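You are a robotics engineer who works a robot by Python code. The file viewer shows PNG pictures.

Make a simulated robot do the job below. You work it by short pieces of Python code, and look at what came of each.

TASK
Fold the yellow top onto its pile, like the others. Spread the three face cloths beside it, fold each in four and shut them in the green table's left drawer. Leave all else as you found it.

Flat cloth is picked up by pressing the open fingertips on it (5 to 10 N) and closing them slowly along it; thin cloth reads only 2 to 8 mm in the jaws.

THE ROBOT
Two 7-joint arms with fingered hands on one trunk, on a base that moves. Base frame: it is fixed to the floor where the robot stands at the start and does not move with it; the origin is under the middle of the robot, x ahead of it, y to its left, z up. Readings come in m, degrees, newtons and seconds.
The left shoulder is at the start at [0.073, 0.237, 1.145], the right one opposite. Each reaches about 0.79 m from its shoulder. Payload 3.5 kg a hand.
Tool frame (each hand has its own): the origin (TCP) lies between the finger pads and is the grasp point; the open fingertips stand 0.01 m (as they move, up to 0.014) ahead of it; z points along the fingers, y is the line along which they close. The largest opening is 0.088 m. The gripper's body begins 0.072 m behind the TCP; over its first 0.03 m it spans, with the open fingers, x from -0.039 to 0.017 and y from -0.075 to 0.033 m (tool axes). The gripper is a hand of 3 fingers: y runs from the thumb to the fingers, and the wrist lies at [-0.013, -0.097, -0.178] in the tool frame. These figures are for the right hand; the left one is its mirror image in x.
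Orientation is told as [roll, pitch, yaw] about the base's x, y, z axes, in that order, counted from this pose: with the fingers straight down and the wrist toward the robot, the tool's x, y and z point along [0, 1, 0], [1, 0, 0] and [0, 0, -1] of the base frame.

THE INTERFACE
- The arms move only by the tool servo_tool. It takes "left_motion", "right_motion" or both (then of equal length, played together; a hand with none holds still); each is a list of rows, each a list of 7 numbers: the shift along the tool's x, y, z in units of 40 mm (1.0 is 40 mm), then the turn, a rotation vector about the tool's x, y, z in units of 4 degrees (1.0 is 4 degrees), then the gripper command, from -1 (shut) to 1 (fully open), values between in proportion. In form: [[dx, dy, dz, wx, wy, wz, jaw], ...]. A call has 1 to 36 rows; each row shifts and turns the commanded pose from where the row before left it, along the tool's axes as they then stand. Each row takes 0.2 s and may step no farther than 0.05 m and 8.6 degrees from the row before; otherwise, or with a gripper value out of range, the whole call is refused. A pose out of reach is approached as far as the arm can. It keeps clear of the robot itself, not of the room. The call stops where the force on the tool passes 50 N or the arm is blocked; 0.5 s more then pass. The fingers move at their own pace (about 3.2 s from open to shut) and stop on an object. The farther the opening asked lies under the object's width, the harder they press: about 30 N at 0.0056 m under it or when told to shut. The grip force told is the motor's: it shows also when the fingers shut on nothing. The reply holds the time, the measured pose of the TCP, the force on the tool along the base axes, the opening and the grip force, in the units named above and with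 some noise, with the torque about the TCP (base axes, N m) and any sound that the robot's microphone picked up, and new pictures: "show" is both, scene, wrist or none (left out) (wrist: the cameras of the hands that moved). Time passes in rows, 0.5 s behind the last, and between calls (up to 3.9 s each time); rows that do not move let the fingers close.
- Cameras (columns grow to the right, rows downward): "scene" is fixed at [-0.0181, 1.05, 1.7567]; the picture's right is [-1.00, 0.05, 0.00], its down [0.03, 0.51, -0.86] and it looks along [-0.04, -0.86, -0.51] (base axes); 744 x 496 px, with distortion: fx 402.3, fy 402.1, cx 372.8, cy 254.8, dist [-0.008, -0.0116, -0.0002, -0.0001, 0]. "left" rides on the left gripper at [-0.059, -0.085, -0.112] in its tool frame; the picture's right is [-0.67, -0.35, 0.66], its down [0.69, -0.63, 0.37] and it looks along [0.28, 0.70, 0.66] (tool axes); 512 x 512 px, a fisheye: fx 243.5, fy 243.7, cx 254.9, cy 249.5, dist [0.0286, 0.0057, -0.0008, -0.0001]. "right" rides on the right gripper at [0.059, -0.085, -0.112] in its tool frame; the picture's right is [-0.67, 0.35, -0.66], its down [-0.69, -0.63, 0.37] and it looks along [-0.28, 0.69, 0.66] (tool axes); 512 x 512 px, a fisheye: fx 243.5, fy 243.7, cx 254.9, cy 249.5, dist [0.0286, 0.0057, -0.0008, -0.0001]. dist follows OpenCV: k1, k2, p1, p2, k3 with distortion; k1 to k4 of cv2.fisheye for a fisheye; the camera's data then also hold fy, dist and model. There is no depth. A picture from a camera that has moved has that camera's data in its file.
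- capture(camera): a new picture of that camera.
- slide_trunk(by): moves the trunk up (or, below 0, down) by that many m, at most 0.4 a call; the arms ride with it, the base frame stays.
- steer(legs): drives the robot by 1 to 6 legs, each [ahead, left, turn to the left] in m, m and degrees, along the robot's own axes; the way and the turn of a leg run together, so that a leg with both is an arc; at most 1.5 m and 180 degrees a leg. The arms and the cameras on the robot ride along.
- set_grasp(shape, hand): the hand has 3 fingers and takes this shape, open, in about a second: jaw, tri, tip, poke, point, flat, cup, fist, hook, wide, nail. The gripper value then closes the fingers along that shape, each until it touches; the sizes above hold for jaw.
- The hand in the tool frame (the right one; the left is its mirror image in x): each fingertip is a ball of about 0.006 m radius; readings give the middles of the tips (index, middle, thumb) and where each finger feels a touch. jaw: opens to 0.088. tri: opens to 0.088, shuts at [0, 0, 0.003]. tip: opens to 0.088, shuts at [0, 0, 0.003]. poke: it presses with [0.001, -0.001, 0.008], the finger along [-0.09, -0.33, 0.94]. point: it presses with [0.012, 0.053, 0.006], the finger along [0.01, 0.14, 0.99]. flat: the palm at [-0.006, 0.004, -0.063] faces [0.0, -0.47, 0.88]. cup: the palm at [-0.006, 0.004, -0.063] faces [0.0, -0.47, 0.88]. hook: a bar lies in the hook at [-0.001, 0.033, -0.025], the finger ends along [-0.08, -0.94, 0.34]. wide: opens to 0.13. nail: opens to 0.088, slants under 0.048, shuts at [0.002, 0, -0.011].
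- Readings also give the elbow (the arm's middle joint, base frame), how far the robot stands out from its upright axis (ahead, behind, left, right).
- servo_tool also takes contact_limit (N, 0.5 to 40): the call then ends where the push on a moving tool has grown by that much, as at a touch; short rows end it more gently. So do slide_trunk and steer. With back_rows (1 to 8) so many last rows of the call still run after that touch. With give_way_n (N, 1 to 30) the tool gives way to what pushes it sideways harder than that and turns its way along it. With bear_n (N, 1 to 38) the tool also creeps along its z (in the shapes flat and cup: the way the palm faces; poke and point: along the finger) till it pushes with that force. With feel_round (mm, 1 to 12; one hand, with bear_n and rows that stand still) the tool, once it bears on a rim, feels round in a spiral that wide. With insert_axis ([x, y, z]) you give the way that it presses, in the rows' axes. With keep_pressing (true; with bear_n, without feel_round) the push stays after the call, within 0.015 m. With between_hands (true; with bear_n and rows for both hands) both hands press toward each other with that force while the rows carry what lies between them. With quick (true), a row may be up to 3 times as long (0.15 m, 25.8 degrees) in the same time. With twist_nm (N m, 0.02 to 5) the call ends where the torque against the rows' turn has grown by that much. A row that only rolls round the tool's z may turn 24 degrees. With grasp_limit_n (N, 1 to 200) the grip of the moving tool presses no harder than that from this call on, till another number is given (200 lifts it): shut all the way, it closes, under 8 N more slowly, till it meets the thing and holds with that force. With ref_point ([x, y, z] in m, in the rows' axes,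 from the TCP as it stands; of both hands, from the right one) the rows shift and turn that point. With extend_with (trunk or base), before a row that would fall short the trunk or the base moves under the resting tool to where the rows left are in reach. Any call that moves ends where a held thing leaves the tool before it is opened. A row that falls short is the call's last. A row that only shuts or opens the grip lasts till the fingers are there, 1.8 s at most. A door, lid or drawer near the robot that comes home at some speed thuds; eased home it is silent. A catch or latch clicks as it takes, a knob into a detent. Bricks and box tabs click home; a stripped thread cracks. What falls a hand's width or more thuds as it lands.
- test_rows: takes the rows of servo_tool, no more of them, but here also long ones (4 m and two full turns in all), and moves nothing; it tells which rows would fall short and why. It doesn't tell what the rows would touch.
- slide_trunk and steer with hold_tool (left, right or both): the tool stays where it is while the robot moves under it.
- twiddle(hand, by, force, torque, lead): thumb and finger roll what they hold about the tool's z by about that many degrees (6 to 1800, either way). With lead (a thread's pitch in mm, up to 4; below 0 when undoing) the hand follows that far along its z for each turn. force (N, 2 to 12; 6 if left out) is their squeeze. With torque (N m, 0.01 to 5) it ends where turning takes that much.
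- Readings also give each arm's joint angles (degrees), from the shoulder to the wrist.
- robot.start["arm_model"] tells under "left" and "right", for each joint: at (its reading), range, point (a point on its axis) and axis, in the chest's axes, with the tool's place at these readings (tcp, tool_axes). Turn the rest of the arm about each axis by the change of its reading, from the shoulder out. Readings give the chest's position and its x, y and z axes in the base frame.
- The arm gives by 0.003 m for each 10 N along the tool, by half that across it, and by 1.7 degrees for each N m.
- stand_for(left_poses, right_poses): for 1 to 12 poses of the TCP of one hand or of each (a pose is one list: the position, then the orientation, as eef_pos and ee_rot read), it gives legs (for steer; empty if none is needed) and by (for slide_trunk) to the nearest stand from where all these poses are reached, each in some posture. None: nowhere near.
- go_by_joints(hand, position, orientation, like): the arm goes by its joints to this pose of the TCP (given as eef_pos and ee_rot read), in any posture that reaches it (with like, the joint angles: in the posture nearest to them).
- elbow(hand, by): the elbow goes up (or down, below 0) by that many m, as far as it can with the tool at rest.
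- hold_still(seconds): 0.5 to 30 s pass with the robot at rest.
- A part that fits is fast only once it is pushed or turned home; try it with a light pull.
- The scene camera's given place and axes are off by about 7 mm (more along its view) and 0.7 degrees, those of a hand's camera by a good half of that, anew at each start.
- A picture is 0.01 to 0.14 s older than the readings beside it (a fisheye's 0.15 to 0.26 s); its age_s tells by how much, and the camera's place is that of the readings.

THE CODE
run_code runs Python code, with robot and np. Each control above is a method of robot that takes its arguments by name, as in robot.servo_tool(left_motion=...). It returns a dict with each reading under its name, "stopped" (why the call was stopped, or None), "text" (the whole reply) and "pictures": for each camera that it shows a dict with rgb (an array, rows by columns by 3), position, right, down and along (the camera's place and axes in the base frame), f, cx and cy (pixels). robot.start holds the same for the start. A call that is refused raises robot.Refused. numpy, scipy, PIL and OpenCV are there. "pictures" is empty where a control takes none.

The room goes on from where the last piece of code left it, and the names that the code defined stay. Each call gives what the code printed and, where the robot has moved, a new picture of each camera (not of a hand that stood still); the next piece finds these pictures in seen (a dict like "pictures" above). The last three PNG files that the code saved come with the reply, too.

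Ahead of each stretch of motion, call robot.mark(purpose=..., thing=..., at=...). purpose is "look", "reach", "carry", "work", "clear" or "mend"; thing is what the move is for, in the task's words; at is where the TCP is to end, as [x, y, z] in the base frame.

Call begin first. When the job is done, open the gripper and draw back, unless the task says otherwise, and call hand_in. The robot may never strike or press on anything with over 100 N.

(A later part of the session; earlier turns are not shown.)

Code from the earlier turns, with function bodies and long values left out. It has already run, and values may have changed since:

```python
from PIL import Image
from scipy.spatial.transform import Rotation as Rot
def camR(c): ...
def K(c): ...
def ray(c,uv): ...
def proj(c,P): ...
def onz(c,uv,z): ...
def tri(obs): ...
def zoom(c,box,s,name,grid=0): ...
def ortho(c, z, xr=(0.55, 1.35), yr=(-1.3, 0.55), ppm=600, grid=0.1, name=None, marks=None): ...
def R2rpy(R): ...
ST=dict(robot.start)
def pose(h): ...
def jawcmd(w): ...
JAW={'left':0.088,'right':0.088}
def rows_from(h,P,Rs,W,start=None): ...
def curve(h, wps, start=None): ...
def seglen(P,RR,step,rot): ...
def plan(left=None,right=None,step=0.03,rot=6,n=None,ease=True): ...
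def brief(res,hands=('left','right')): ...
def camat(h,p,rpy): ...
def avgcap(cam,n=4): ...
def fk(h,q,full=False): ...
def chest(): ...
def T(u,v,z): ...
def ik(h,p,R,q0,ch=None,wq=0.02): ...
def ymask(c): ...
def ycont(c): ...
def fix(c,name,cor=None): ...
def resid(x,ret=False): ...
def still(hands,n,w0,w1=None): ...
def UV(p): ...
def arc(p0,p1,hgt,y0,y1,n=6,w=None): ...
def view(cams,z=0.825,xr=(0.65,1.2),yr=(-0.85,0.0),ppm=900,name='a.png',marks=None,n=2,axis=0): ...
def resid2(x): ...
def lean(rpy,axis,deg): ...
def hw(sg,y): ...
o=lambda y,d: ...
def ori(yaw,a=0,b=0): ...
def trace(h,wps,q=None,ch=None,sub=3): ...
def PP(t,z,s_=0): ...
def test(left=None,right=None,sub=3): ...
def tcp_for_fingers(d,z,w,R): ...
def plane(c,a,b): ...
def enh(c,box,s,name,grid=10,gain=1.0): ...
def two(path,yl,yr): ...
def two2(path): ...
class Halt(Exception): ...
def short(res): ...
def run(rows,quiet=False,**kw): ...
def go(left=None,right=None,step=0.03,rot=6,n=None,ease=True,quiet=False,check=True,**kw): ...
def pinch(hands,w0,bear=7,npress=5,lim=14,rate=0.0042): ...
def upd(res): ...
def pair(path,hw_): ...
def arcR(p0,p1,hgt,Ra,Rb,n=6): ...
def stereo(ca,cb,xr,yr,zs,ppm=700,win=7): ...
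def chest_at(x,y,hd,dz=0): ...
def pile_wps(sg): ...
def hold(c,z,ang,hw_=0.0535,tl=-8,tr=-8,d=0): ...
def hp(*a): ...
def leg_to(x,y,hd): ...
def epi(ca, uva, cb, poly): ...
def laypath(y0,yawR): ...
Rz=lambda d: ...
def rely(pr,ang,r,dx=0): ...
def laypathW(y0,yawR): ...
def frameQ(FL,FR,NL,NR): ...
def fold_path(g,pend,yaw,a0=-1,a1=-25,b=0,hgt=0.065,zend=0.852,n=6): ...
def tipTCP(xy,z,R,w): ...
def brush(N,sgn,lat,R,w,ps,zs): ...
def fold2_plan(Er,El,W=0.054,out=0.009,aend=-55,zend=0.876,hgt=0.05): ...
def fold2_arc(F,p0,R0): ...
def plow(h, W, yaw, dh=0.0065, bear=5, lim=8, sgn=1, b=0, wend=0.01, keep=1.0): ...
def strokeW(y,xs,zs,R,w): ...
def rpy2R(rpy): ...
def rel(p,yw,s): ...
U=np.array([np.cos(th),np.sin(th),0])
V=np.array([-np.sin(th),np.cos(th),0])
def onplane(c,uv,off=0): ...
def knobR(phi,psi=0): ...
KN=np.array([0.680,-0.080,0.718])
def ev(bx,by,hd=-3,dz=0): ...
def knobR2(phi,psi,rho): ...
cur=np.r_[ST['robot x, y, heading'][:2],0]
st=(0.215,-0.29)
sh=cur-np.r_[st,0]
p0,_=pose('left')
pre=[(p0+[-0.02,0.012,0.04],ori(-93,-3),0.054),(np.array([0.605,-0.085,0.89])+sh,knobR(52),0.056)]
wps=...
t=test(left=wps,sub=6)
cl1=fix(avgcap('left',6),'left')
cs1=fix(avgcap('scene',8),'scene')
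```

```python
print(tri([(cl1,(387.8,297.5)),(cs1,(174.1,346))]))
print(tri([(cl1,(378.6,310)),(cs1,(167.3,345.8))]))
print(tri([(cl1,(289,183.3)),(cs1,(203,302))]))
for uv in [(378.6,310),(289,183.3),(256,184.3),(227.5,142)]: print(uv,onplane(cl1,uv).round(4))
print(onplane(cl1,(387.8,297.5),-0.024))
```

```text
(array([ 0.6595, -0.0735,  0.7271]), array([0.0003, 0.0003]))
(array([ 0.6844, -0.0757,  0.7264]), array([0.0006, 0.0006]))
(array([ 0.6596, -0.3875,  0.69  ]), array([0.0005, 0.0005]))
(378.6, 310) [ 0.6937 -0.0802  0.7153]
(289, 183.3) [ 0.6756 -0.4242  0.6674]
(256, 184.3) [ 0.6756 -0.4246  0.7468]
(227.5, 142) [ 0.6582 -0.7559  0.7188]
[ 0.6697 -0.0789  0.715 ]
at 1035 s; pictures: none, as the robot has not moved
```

```python
robot.mark(purpose="reach",thing="knob of the left drawer",at=[0.672,-0.075,0.724])
r=go(left=[(np.array([0.595,-0.076,0.80]),knobR(38),0.056),(np.array([0.613,-0.072,0.733]),knobR(30),0.056)],step=0.025)
cl2=fix(avgcap('left',6),'left'); print(proj(cl2,np.array([[0.6595,-0.0735,0.727],[0.6844,-0.0757,0.7264]])))
```

```text
L [0.613, -0.0734, 0.7332] [60.1, -0.1, -92.9] F [-1.3, 0.3, 2.3] w 0.0561 g 0.0 elb [0.185, 0.055, 0.873] q [-16.3, 20.0, -0.5, 113.2, 88.7, -48.6, -123.5]
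   left joints allow a turn about the tool's z of : [290.0, -70.0]
[[275.6433 319.7727]
 [280.3576 330.463 ]]
at 1037 s; pictures: scene, left
```

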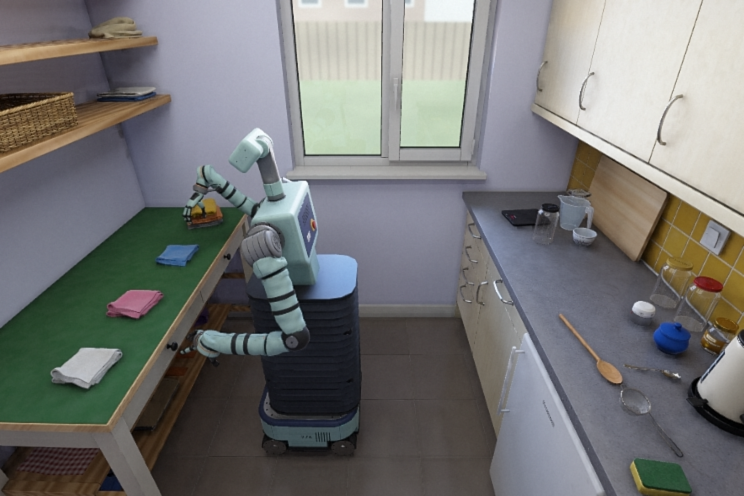

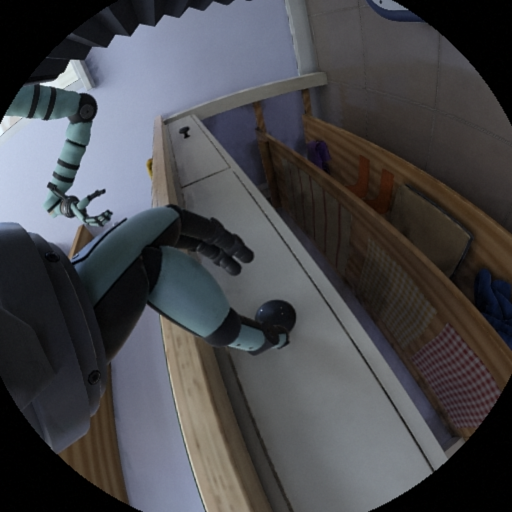

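```python
enh(cl2,(240,285,315,360),12,'a.png',10,1.8)
print(tri([(cl1,(387.8,297.5)),(cl2,(275.5,319))]))
KB=np.array([0.6865,-0.0757,0.726])
for uv in [(233,168),(181,187),(434,470),(292,510),(222,335),(355,345)]: print(uv,onplane(cl2,uv).round(4))
```

```text
(array([ 0.66  , -0.0741,  0.7268]), array([0.0004, 0.0004]))
(233, 168) [ 0.6694 -0.4026  0.6724]
(181, 187) [ 0.6686 -0.4167  0.7776]
(434, 470) [0.6953 0.0921 0.6746]
(292, 510) [0.6939 0.0661 0.7776]
(222, 335) [ 0.6854 -0.0975  0.7784]
(355, 345) [ 0.6888 -0.032   0.6756]
at 1037 s; pictures: a.png
```

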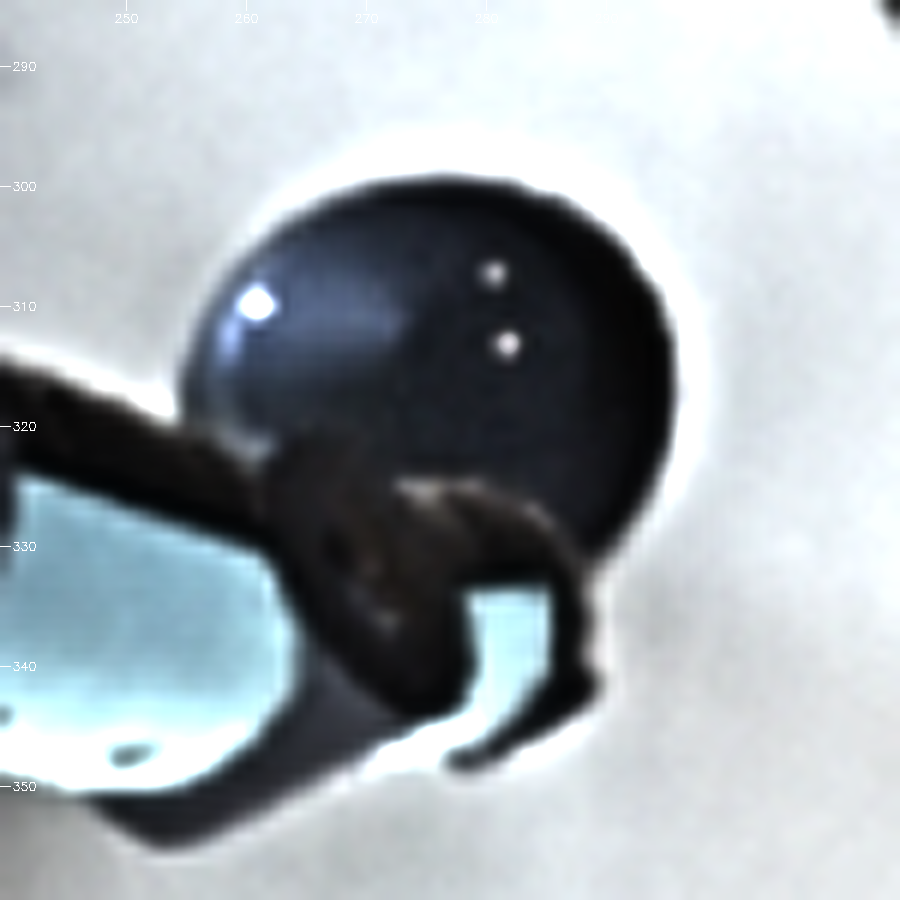

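```python
KN=np.array([0.669,-0.0745,0.728])
r=go(left=[(KN-U*0.02+[0,0,0.002],knobR(30),0.054),(KN,knobR(30),0.050)],n=7)
r=run(still(['left'],9,0.050,0.0),grasp_limit_n=25); JAW['left']=0.0
print(r['left_fingertips'],r.get('left_touch'))
c=avgcap('scene',8); enh(c,(150,320,215,375),16,'a.png',10,1.4)
```

```text
L [0.6691, -0.0743, 0.7281] [60.1, -0.1, -92.9] F [-0.5, -0.2, 2.4] w 0.0503 g 0.0 elb [0.24, 0.055, 0.859] q [-6.2, 20.2, -0.5, 104.9, 87.7, -49.6, -120.7]
   left_touch : [None, [0.0135, 0.031, 0.0101], None]
   left joints allow a turn about the tool's z of : [290.0, -70.0]
L [0.6726, -0.0739, 0.7279] [60.2, -0.2, -92.8] F [7.0, 1.0, 2.8] w 0.0214 g 24.8 elb [0.242, 0.055, 0.858] q [-5.9, 20.2, -0.4, 104.6, 87.8, -49.5, -120.9]
   left_mean force : [1.82, 0.32, 2.68]
   left_touch : [[-0.0043, 0.0196, -0.0047], [0.0101, 0.0081, 0.0059], [-0.0011, -0.0128, -0.0082]]
   right_mean force : [0.91, 0.35, 1.21]
   left joints allow a turn about the tool's z of : [290.0, -70.0]
[[-0.004, 0.0182, 0.0031], [0.0078, 0.0104, 0.0001], [0.0009, -0.0125, 0.0011]] [[-0.0043, 0.0196, -0.0047], [0.0101, 0.0081, 0.0059], [-0.0011, -0.0128, -0.0082]]
at 1041 s; pictures: scene, left, a.png
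```

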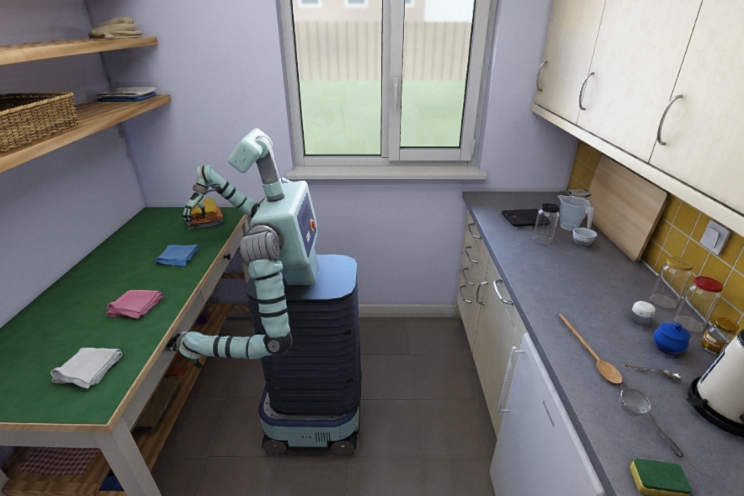

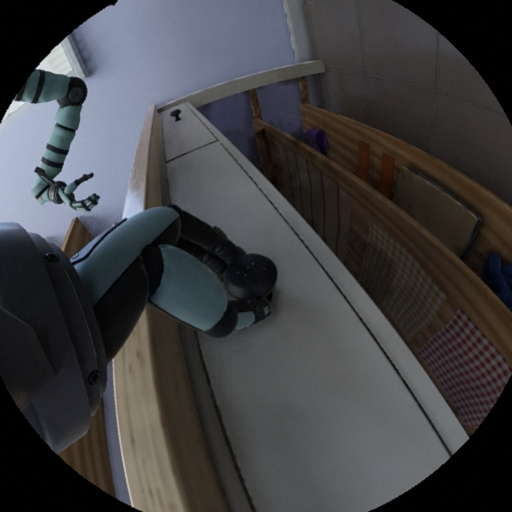

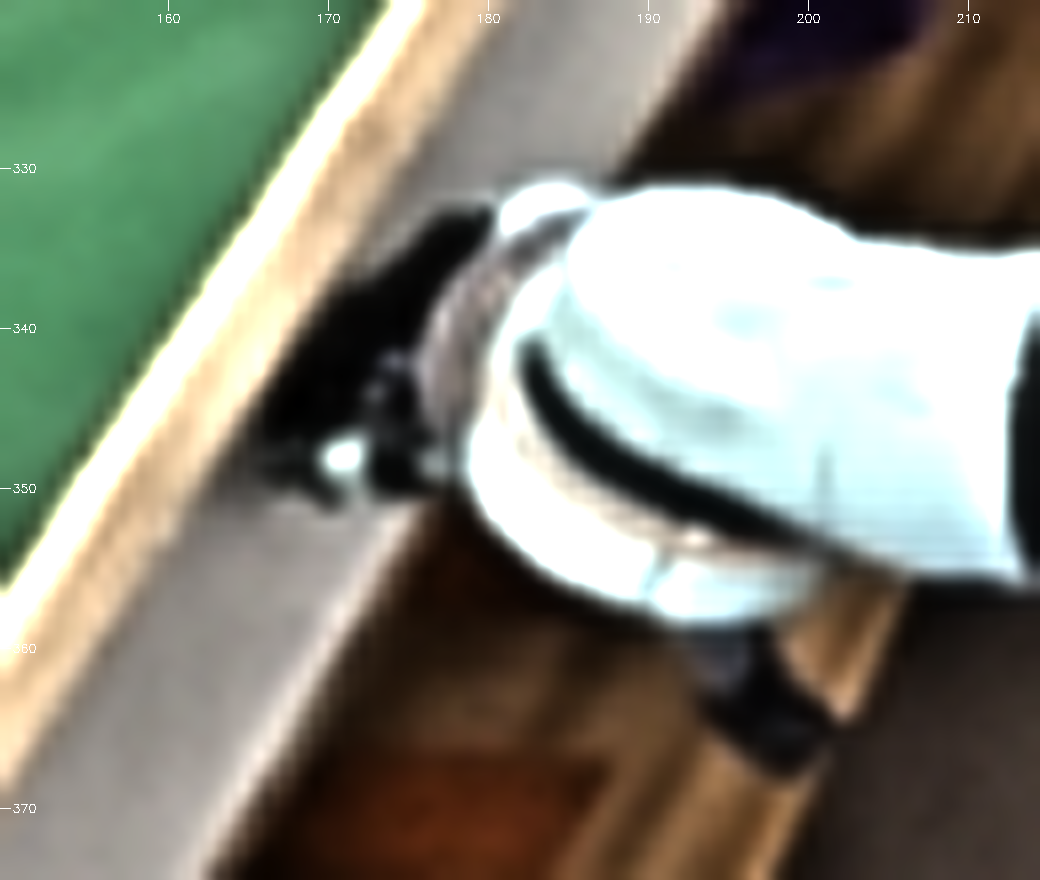

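```python
p,R=pose('left'); PK0=p.copy()
robot.mark(purpose="work",thing="left drawer, pull open",at=[float(x) for x in p-U*0.20])
r=go(left=[(p-U*0.20,R,0)],n=17,give_way_n=6)
print(r['text'][:1500])
```

```text
L [0.4704, -0.0642, 0.7286] [60.5, -0.6, -95.8] F [4.6, -4.3, 1.0] w 0.0194 g 25.4 elb [0.067, 0.043, 0.941] q [-40.8, 19.5, 0.5, 121.0, 108.9, -50.4, -150.0]
   left_touch : [[-0.0041, 0.0197, -0.005], [0.0102, 0.0066, 0.006], [-0.0002, -0.0119, -0.009]]
   left joints allow a turn about the tool's z of : [250.0, -80.0]
clock: 1045.1
left_eef_pos: [0.4704, -0.0642, 0.7286]
left_ee_rot: [60.5, -0.6, -95.8]
left_ft_force: [4.6, -4.3, 1.0]
left_ft_torque: [0.01, 0.0, -0.26]
left_width: 0.0194
left_finger_force: 25.4
left_shape: jaw
left_fingertips: [[-0.0025, 0.0191, 0.003], [0.0083, 0.0107, 0.0004], [0.0007, -0.01, -0.0001]]
left_touch: [[-0.0041, 0.0197, -0.005], [0.0102, 0.0066, 0.006], [-0.0002, -0.0119, -0.009]]
left_joint angles: [-40.8, 19.5, 0.5, 121.0, 108.9, -50.4, -150.0]
left_elbow: [0.067, 0.043, 0.941]
right_eef_pos: [0.6858, -0.5948, 0.998]
right_ee_rot: [-0.1, 0.0, 50.1]
right_ft_force: [0.8, -0.4, 0.3]
right_ft_torque: [-0.07, 0.0, 0.15]
right_width: 0.0554
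right_finger_force: 0.1
right_shape: jaw
right_fingertips: [[0.0042, 0.0332, 0.0036], [-0.0086, 0.033, 0.0027], [-0.0005, -0.0338, 0.003]]
right_joint angles: [40.9, 40.3, 10.4, 108.1, 120.7, -136.3, 30.2]
right_elbow: [0.437, -0.714, 0.969]
left joints allow a turn about the tool's z of: [250.0, -80.0]
trunk travel left (down, up): [-0.22, 0.234]
robot x, y, heading: [0.2139, -0.2865, -3.2]
stands out: [0.54, 0.26, 0.4, 0.48]
chest position: [0.2308, -0.2909, 1.1433]
chest axes: [[0.9876, -0.0539, -0.1472], [0.0546, 0.9985, 0.0008], [0.1469, -0.0088, 0.9891]]
at 1045 s; pictures: scene, left
```

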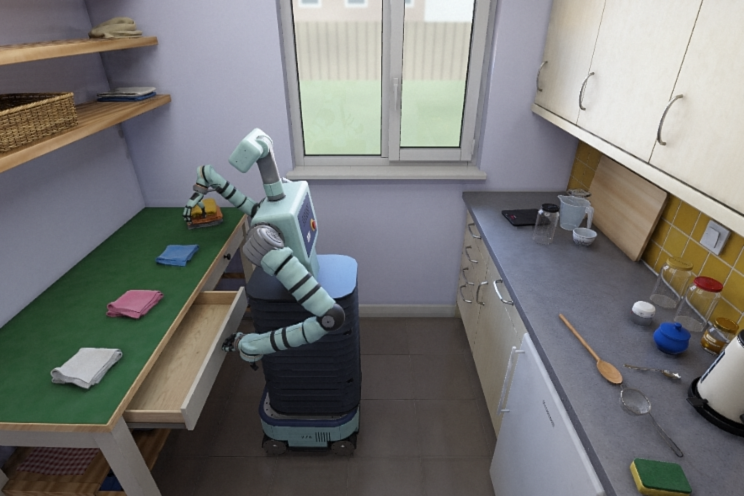

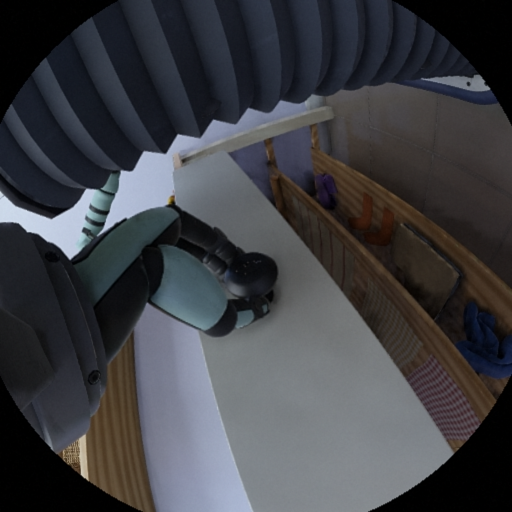

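```python
cl=fix(avgcap('left',4),'left'); enh(cl,(90,80,300,220),6,'a.png',20,1.5)
o_=np.array(cl['position']); print(o_)
B=np.r_[ST['robot x, y, heading'][:2],0]
for uv in [(130,170),(163,153),(200,135),(243,112)]:
    d=ray(cl,uv)[0]
    for vv in (0.13,0.10,0.0,-0.1):
        s=((B+V*vv-o_)@V)/(d@V); q=o_+s*d; print(uv,vv,round((q-B)@U,3),round(q[2],3),end=' | ')
    print()
c=fix(avgcap('scene',8),'scene'); enh(c,(110,275,290,440),6,'b.png',20,1.1)
```

```text
[0.3487 0.043  0.7287]
(130, 170) 0.13 0.167 0.784 | (130, 170) 0.1 0.175 0.792 | (130, 170) 0.0 0.199 0.818 | (130, 170) -0.1 0.223 0.845 | 
(163, 153) 0.13 0.167 0.752 | (163, 153) 0.1 0.174 0.755 | (163, 153) 0.0 0.198 0.767 | (163, 153) -0.1 0.222 0.778 | 
(200, 135) 0.13 0.166 0.718 | (200, 135) 0.1 0.173 0.716 | (200, 135) 0.0 0.196 0.711 | (200, 135) -0.1 0.219 0.706 | 
(243, 112) 0.13 0.16 0.678 | (243, 112) 0.1 0.166 0.67 | (243, 112) 0.0 0.187 0.645 | (243, 112) -0.1 0.208 0.62 |
at 1045 s; pictures: a.png, b.png
```

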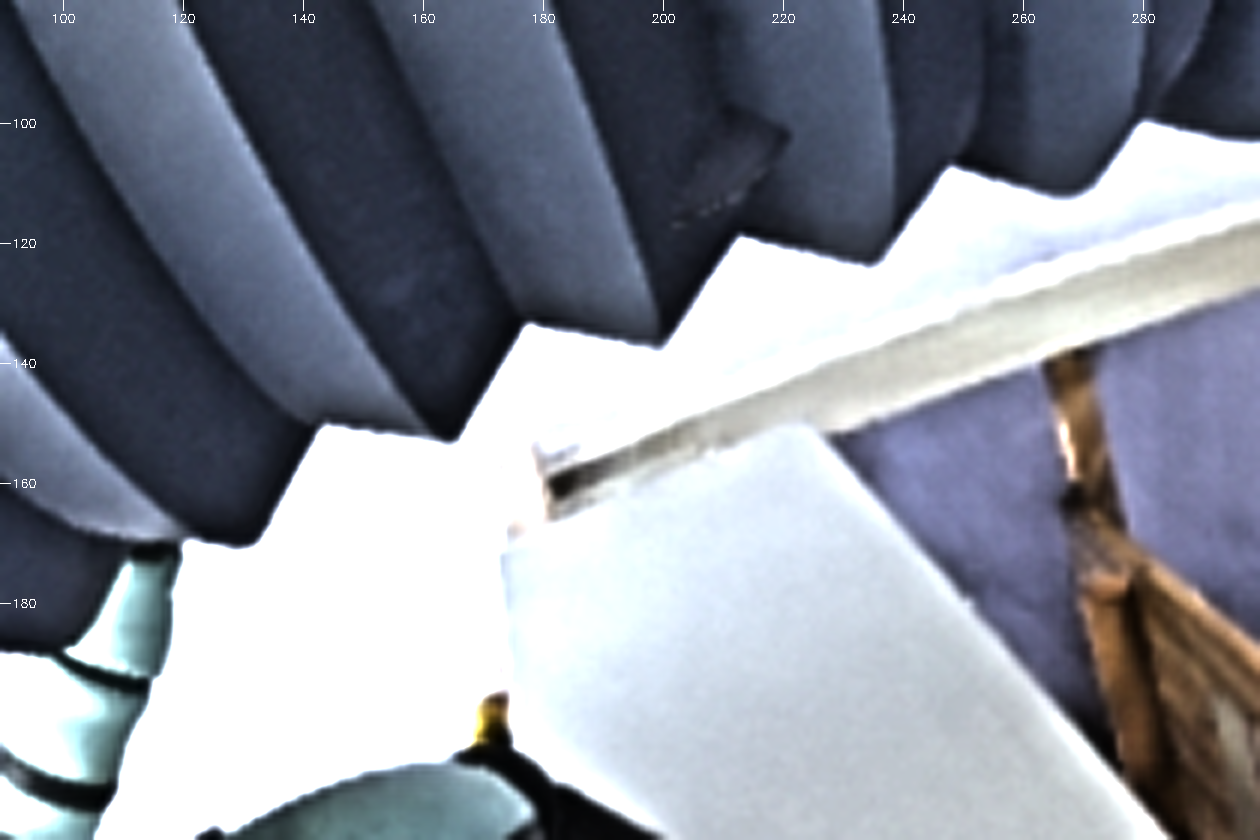

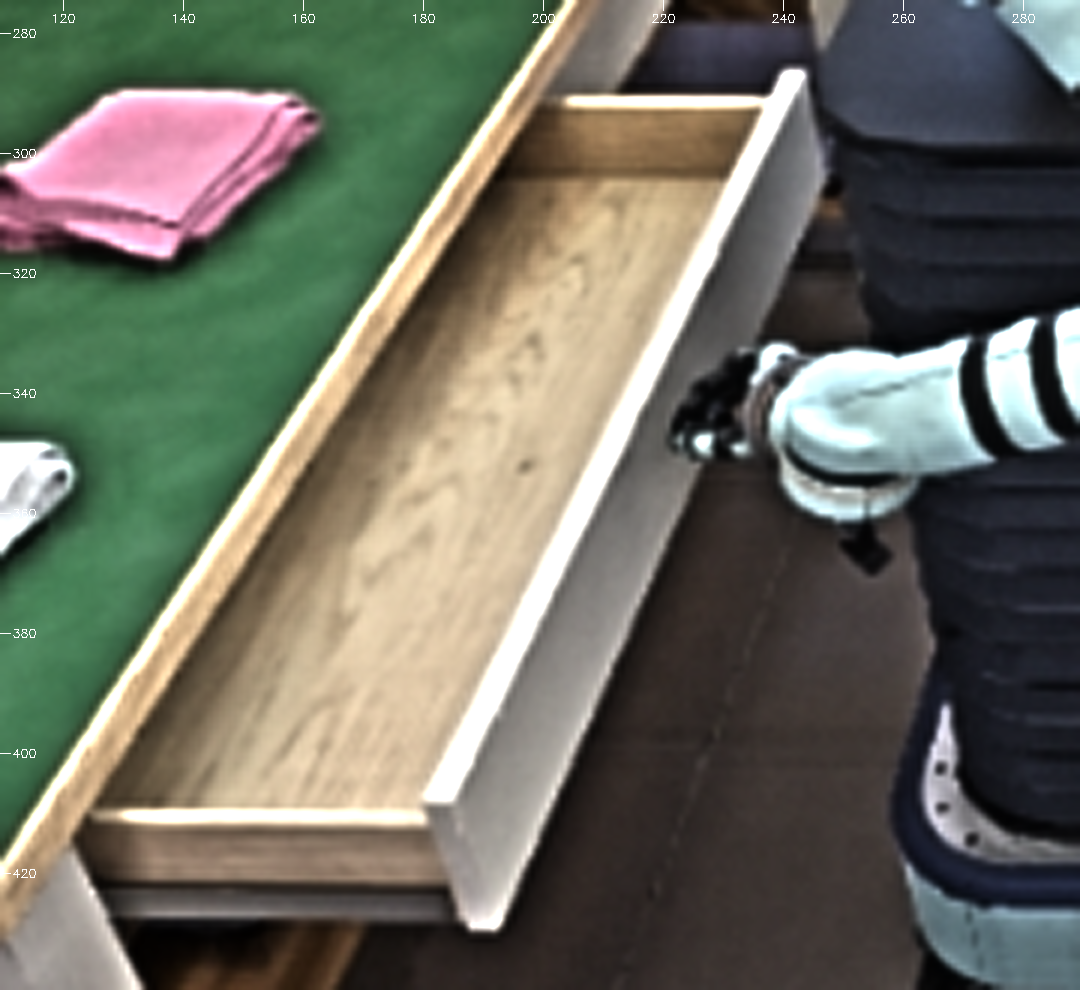

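```python
p,R=pose('left')
robot.mark(purpose="work",thing="left drawer, pull open",at=[float(x) for x in p-U*0.061])
r=go(left=[(p-U*0.061,R,0)],n=8,contact_limit=18)
print(r['stopped'])
cl=fix(avgcap('left',4),'left'); enh(cl,(90,80,300,220),6,'a.png',20,1.5)
```

```text
L [0.4101, -0.0612, 0.7287] [60.4, -0.3, -96.1] F [4.2, -5.5, 2.2] w 0.0194 g 25.4 elb [0.028, 0.021, 0.978] q [-50.8, 16.6, 1.8, 121.6, 117.1, -55.1, -161.2]
   left_touch : [[-0.0043, 0.0209, -0.0053], [0.0103, 0.0073, 0.0064], [-0.0005, -0.0122, -0.0098]]
   left joints allow a turn about the tool's z of : [140.0, -70.0]
None
at 1048 s; pictures: scene, left, a.png
```

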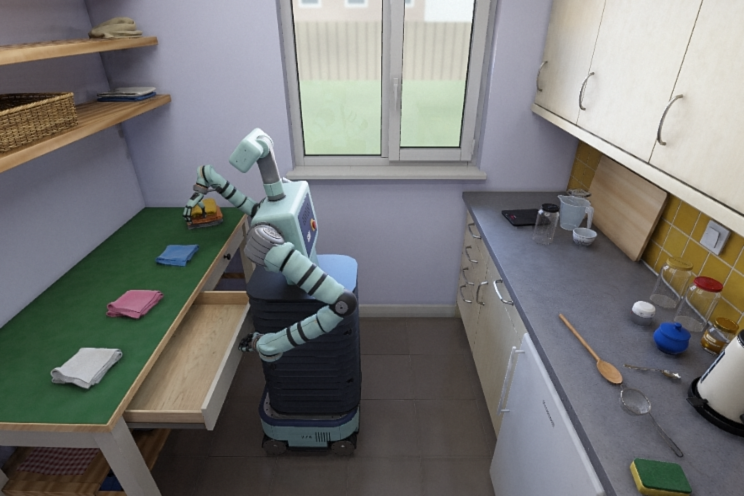

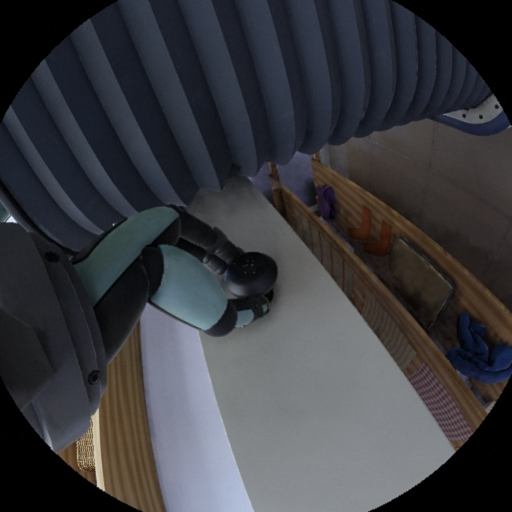

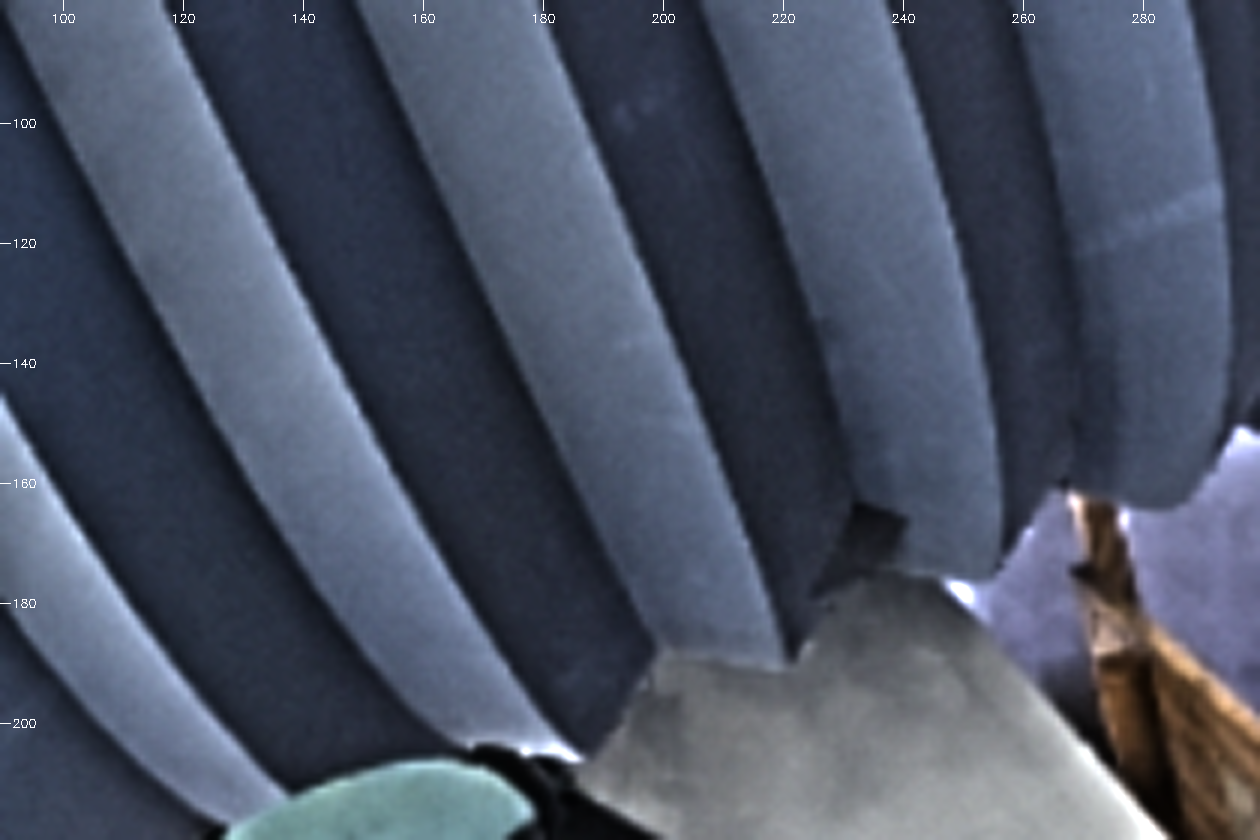

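```python
OPEN=float((PK0-pose('left')[0])@U); print(OPEN)
c=fix(avgcap('scene',10),'scene'); enh(c,(180,280,265,320),14,'a.png',10,1.1); enh(c,(115,390,225,440),11,'b.png',10,1.1)
cr=fix(avgcap('right',4),'right'); Image.fromarray(cr['rgb']).resize((1024,1024),Image.BICUBIC).save('c.png')
```

```text
0.26280491951736096
at 1048 s; pictures: a.png, b.png, c.png
```

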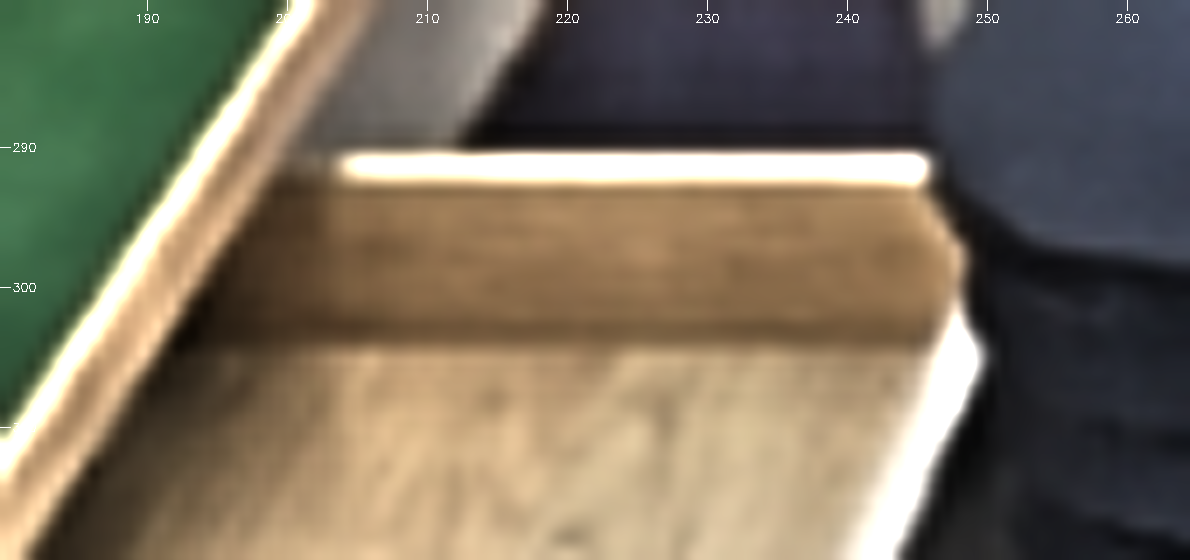

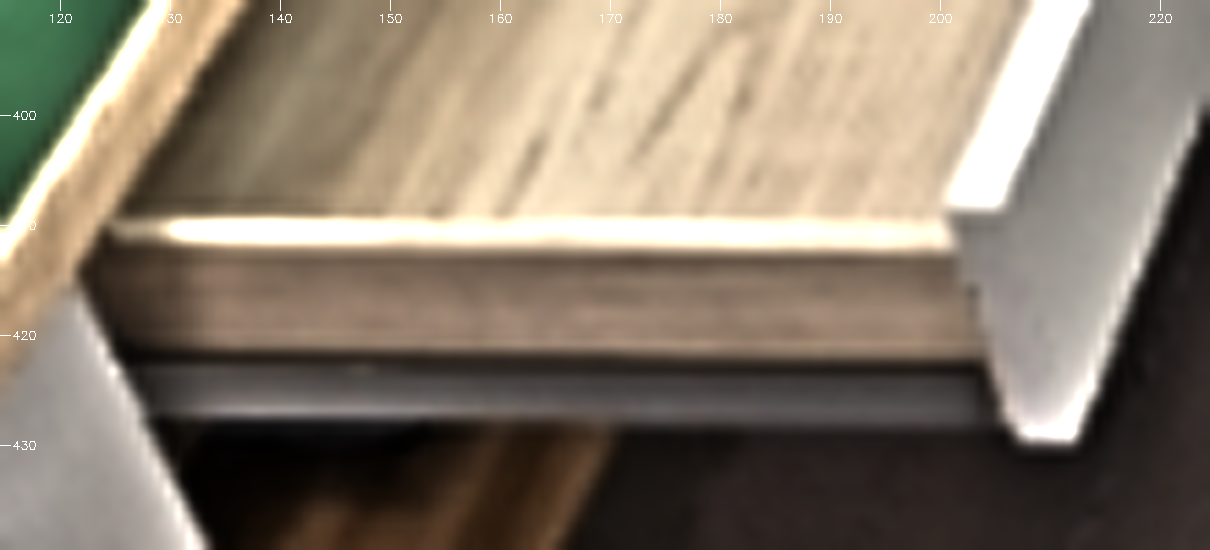

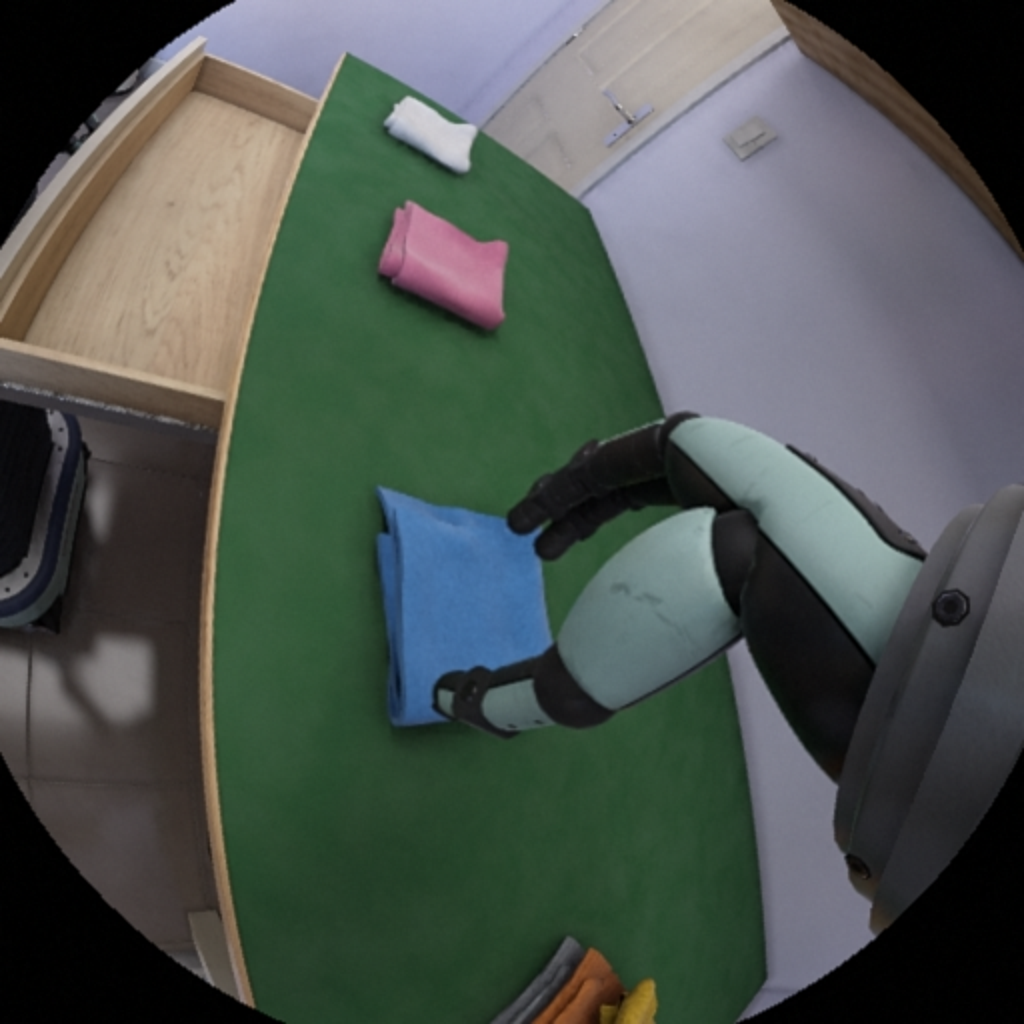

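```python
KB=np.array([0.6865,-0.0757,0.0])
def uvz(p): q=np.array(p)-KB; return np.array([q@U,q@V,q[2]]).round(4)
def lineU(o1,o2):
    A=[];b=[]
    for c_,uv in (o1,o2):
        d=ray(c_,uv)[0]; o=uvz(c_['position']); dv,dz=d@V,d[2]
        A.append([dz,-dv]); b.append(dz*o[1]-dv*o[2])
    return np.linalg.solve(A,b).round(4)
def atv(c_,uv,v):
    d=ray(c_,uv)[0]; o=np.array(c_['position']); s=(v-(o-KB)@V)/(d@V); return uvz(o+s*d)
Rt=lineU((c,(220,292.6)),(cr,(60,182.5))); Lt=lineU((c,(170,409.2)),(cr,(130,39)))
print('right wall top',Rt,'left wall top',Lt)
print('floor R',atv(c,(220,304.2),Rt[0]),'floor L',atv(cr,(125,55.5),Lt[0]))
p,e=tri([(c,(200.5,408.5)),(cr,(103,20))]); print(uvz(p),e)
print('inner front corner',atv(cr,(97.5,44.5),Lt[0]))
for uv in [(150,163),(160,135),(122,285),(108,230)]: print('table edge',uvz(onz(cr,uv if uv[0]<130 and uv[1]>200 else uv,0.822)[0]))
ims=[ortho(c_,0.835,(0.66,0.98),(-0.72,0.28),1400,grid=0.05) for c_ in (c,cr)]
Image.fromarray(np.concatenate(ims,0)).save('a.png'); enh(cr,(0,150,130,230),9,'b.png',20,1.0)
```

```text
right wall top [-0.3012  0.7491] left wall top [0.294  0.7475]
floor R [-0.0892 -0.3012  0.6868] floor L [-0.1299  0.294   0.6855]
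[-0.2483  0.3074  0.7684] [0.0003 0.0003]
inner front corner [-0.2325  0.294   0.6872]
table edge [ 0.0029 -0.2733  0.822 ]
table edge [ 0.0119 -0.2005  0.822 ]
table edge [-0.018  -0.4701  0.822 ]
table edge [-0.0421 -0.4027  0.822 ]
at 1048 s; pictures: a.png, b.png
```

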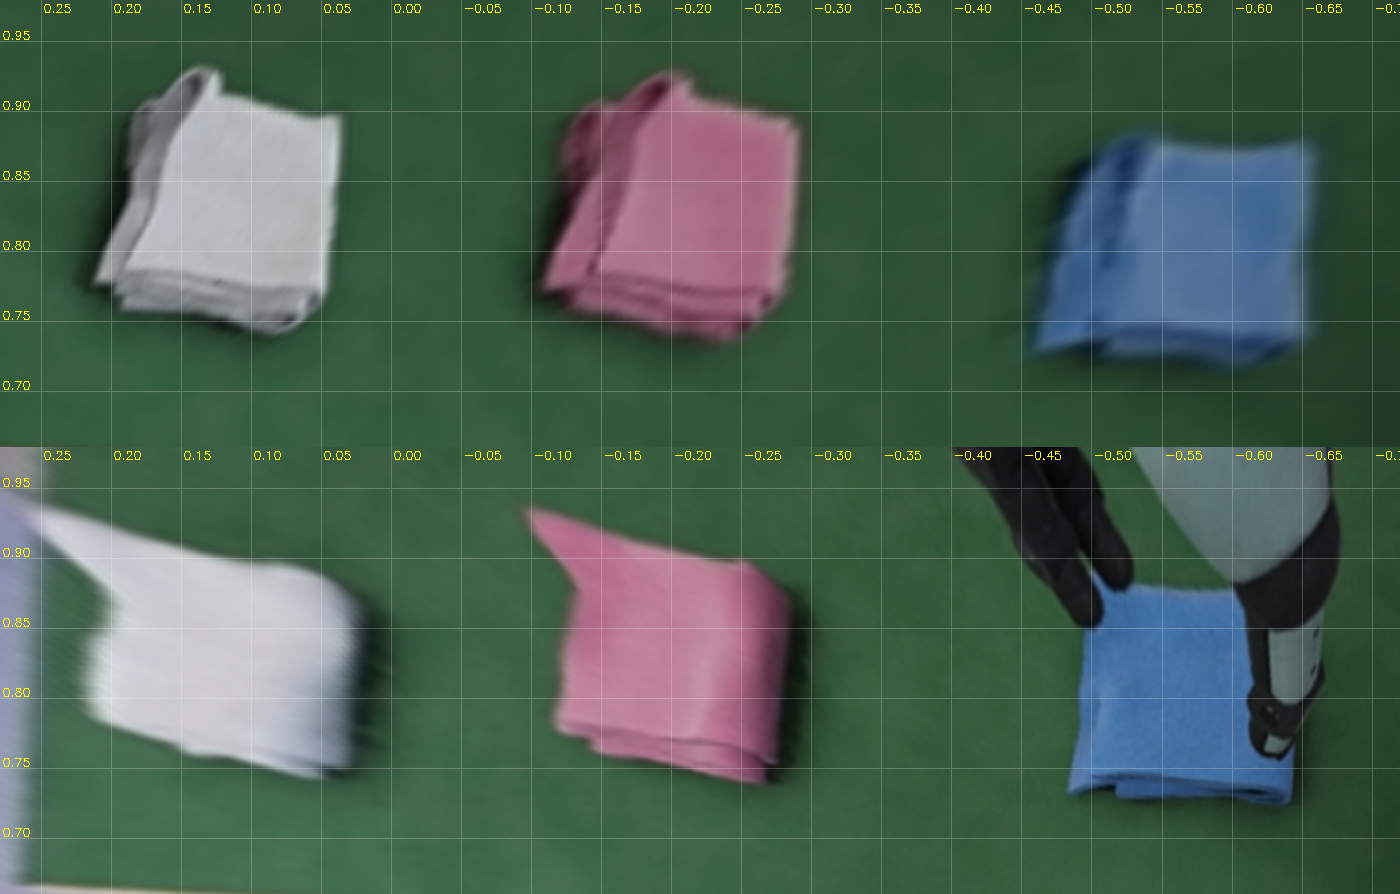

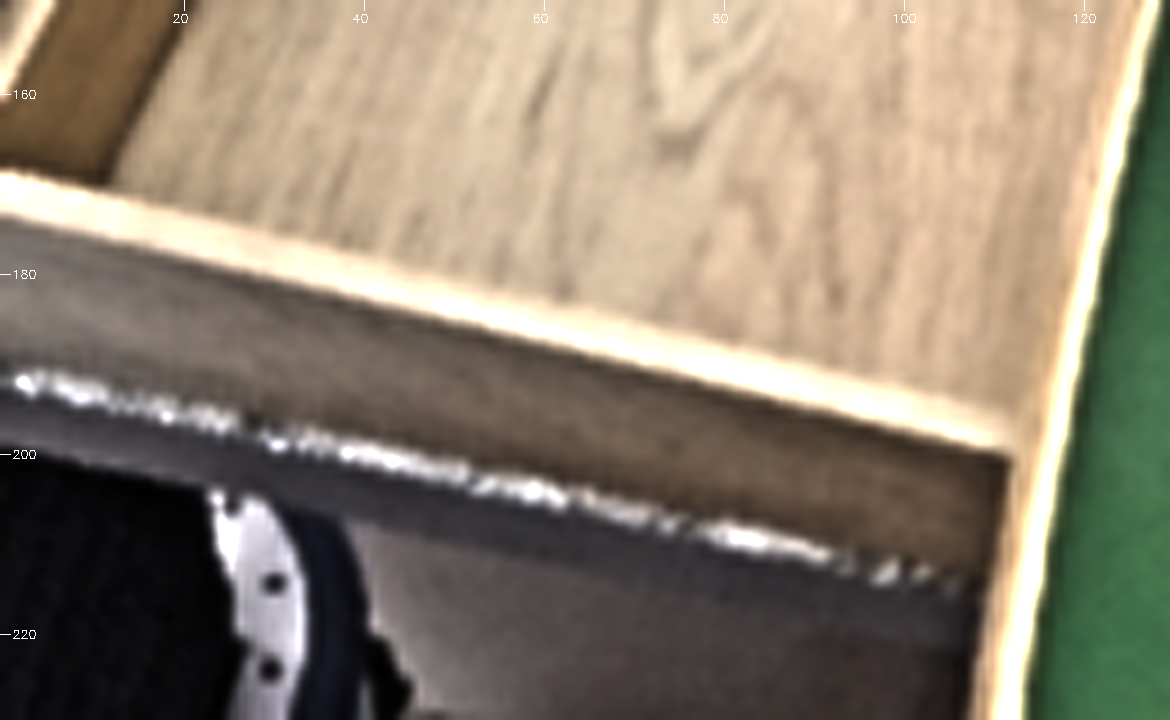

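```python
def W3(u,v,z): return KB+U*u+V*v+np.array([0,0,z])
pK,RK=pose('left')
SP=np.array([0.8215,-0.269]); ywP=-97; dP=-np.array([np.cos(np.radians(ywP)),np.sin(np.radians(ywP))])
P0=np.r_[SP+dP*0.023,0.843]
wl=[(pK-U*0.008+[0,0.002,0.03],knobR(32,-2),0.054),(pK+[-0.004,0.04,0.085],knobR(38,-2),0.054),(np.array([0.55,0.0,0.875]),knobR(55,-2),0.054),(np.array([0.72,-0.15,0.915]),knobR(80,-3)@Rot.from_euler('x',6,degrees=True).as_matrix(),0.054),(P0+[-0.004,0.004,0.04],ori(ywP,12),0.054),(P0,ori(ywP,12),0.054)]
t=test(left=wl,sub=6)
```

```text
36 rows: ['every row is in reach']
at 1048 s; pictures: scene
```

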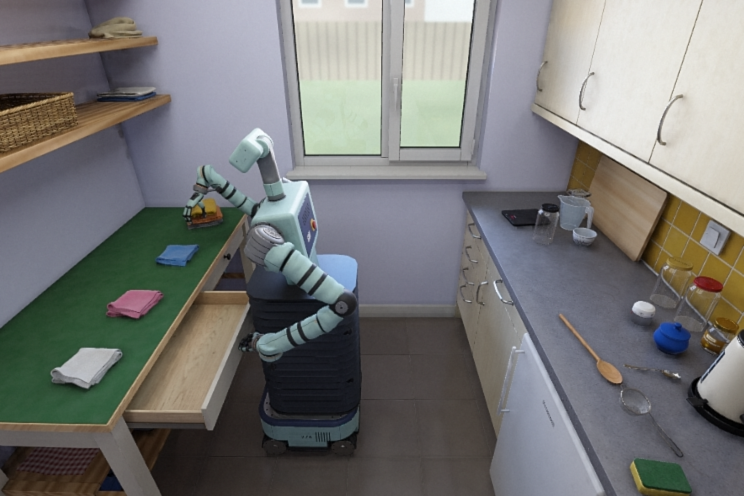

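```python
robot.mark(purpose="clear",thing="knob of the left drawer",at=[float(x) for x in wl[1][0]])
r=run(still(['left'],1,0.054),quiet=True); JAW['left']=0.054; print(r['left_width'],r['left_eef_pos'])
robot.mark(purpose="reach",thing="folded pink face cloth",at=[float(x) for x in P0])
if r['left_width']>0.046:
    r=go(left=wl[:-1]+[(P0+[0,0,0.02],ori(ywP,12),0.054)],step=0.03,rot=7)
    cs=view(['left','right'],z=0.838,xr=(0.70,0.96),yr=(-0.36,-0.07),ppm=2000,axis=1)
```

```text
0.0581 [0.4087, -0.0605, 0.728]
L [0.8255, -0.2431, 0.8638] [-0.2, 11.9, -96.8] F [-3.6, 1.9, 1.5] w 0.053 g 0.0 elb [0.594, -0.041, 1.073] q [78.3, 25.5, -53.2, 46.8, 117.1, -93.3, -35.6]
   left joints allow a turn about the tool's z of : [10.0, -170.0]
at 1057 s; pictures: scene, left, a.png
```

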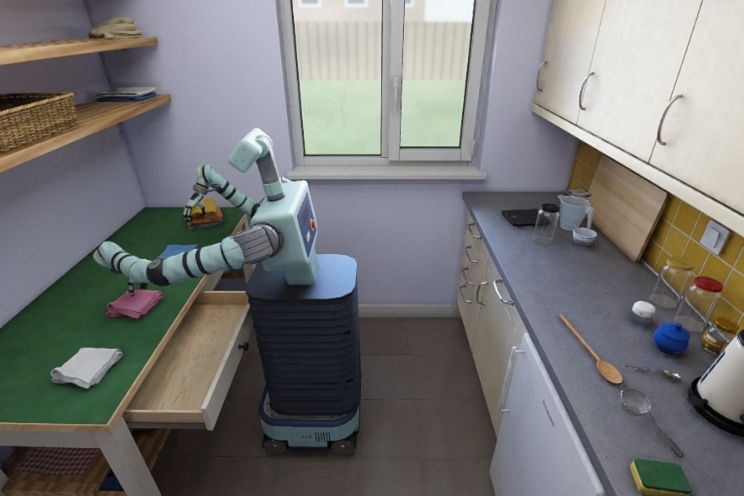

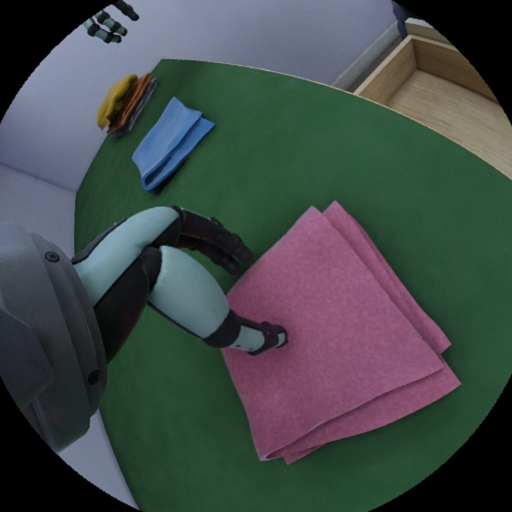

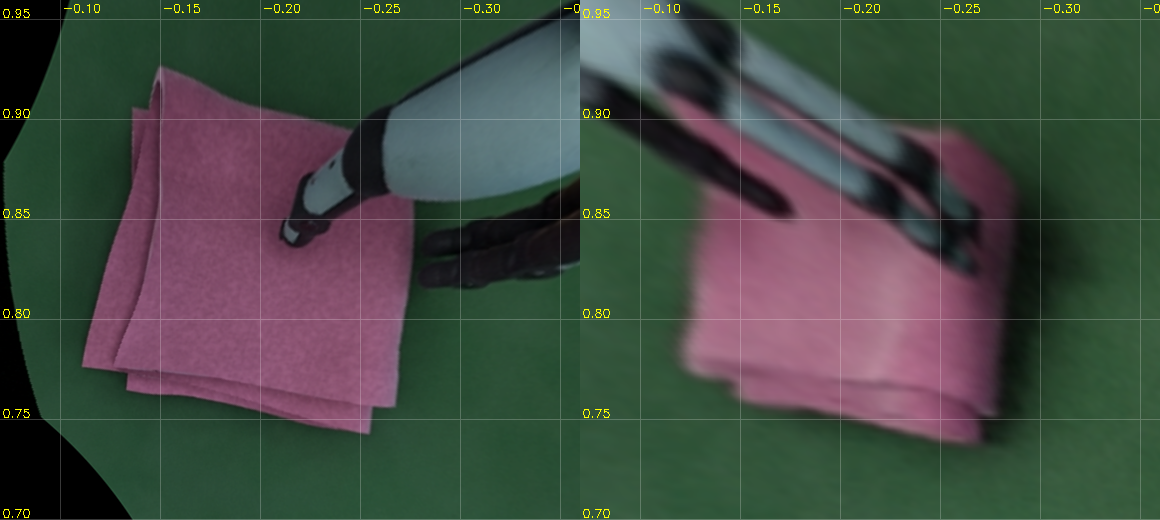

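```python
def plow2(h,W,yaw,dh=0.013,bear=5,lim=8,sgn=1,b=0,wend=0.016,amax=21):
    r=run({h:[[0,0,0,0,0,0,jawcmd(W)]]*4},bear_n=bear+1,grasp_limit_n=lim,quiet=True); print('pressed',r[h+'_eef_pos'],r[h+'_ft_force'],r.get(h+'_touch'))
    p,R=pose(h); yv=np.array([np.cos(np.radians(yaw)),np.sin(np.radians(yaw)),0])
    ws=np.r_[np.arange(W-0.004,0,-0.004),0,0]; P=[];Rs=[]
    for w_ in ws:
        wl_=min(W,max(w_+0.005,wend+0.004)); P.append(p-sgn*yv*(W-wl_)/2); Rs.append(ori(yaw,sgn*min(amax,np.degrees(np.arcsin(dh/(wl_+0.012)))),b))
    r=run({h:rows_from(h,P,Rs,ws)},bear_n=bear); JAW[h]=0.0
    print(r[h+'_fingertips']); return r
P0=np.array([0.8245,-0.2525,0.841])
r=go(left=[(P0+[0,0,0.012],ori(ywP,11),0.06),(P0,ori(ywP,10.5),0.06)],n=4)
r=plow2('left',0.06,ywP)
c=avgcap('right',4); enh(c,(170,80,280,180),9,'a.png',20,1.1)
c=avgcap('scene',6); enh(c,(95,270,175,330),12,'b.png',20,1.0)
```

```text
L [0.8248, -0.253, 0.8411] [-0.1, 10.5, -97.2] F [-1.1, 0.4, 3.9] w 0.0581 g 0.1 elb [0.591, -0.053, 1.062] q [76.9, 22.7, -52.5, 43.0, 115.5, -90.5, -39.9]
   left joints allow a turn about the tool's z of : [10.0, -170.0]
pressed [0.8244, -0.2527, 0.8395] [-1.3, 0.0, 4.1] None
L [0.8271, -0.2329, 0.839] [0.0, 21.1, -97.1] F [-3.2, -2.9, 4.1] w 0.0187 g 7.8 elb [0.594, -0.06, 1.071] q [79.3, 22.1, -57.1, 42.6, 111.2, -94.1, -34.6]
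   left_mean force : [-3.23, -2.78, 4.02]
   right_mean force : [0.64, -0.26, 0.25]
   left joints allow a turn about the tool's z of : [10.0, -160.0]
[[-0.0047, 0.0122, 0.0035], [0.0085, 0.0138, 0.0032], [-0.0006, -0.0122, 0.0007]]
at 1062 s; pictures: scene, left, a.png, b.png
```

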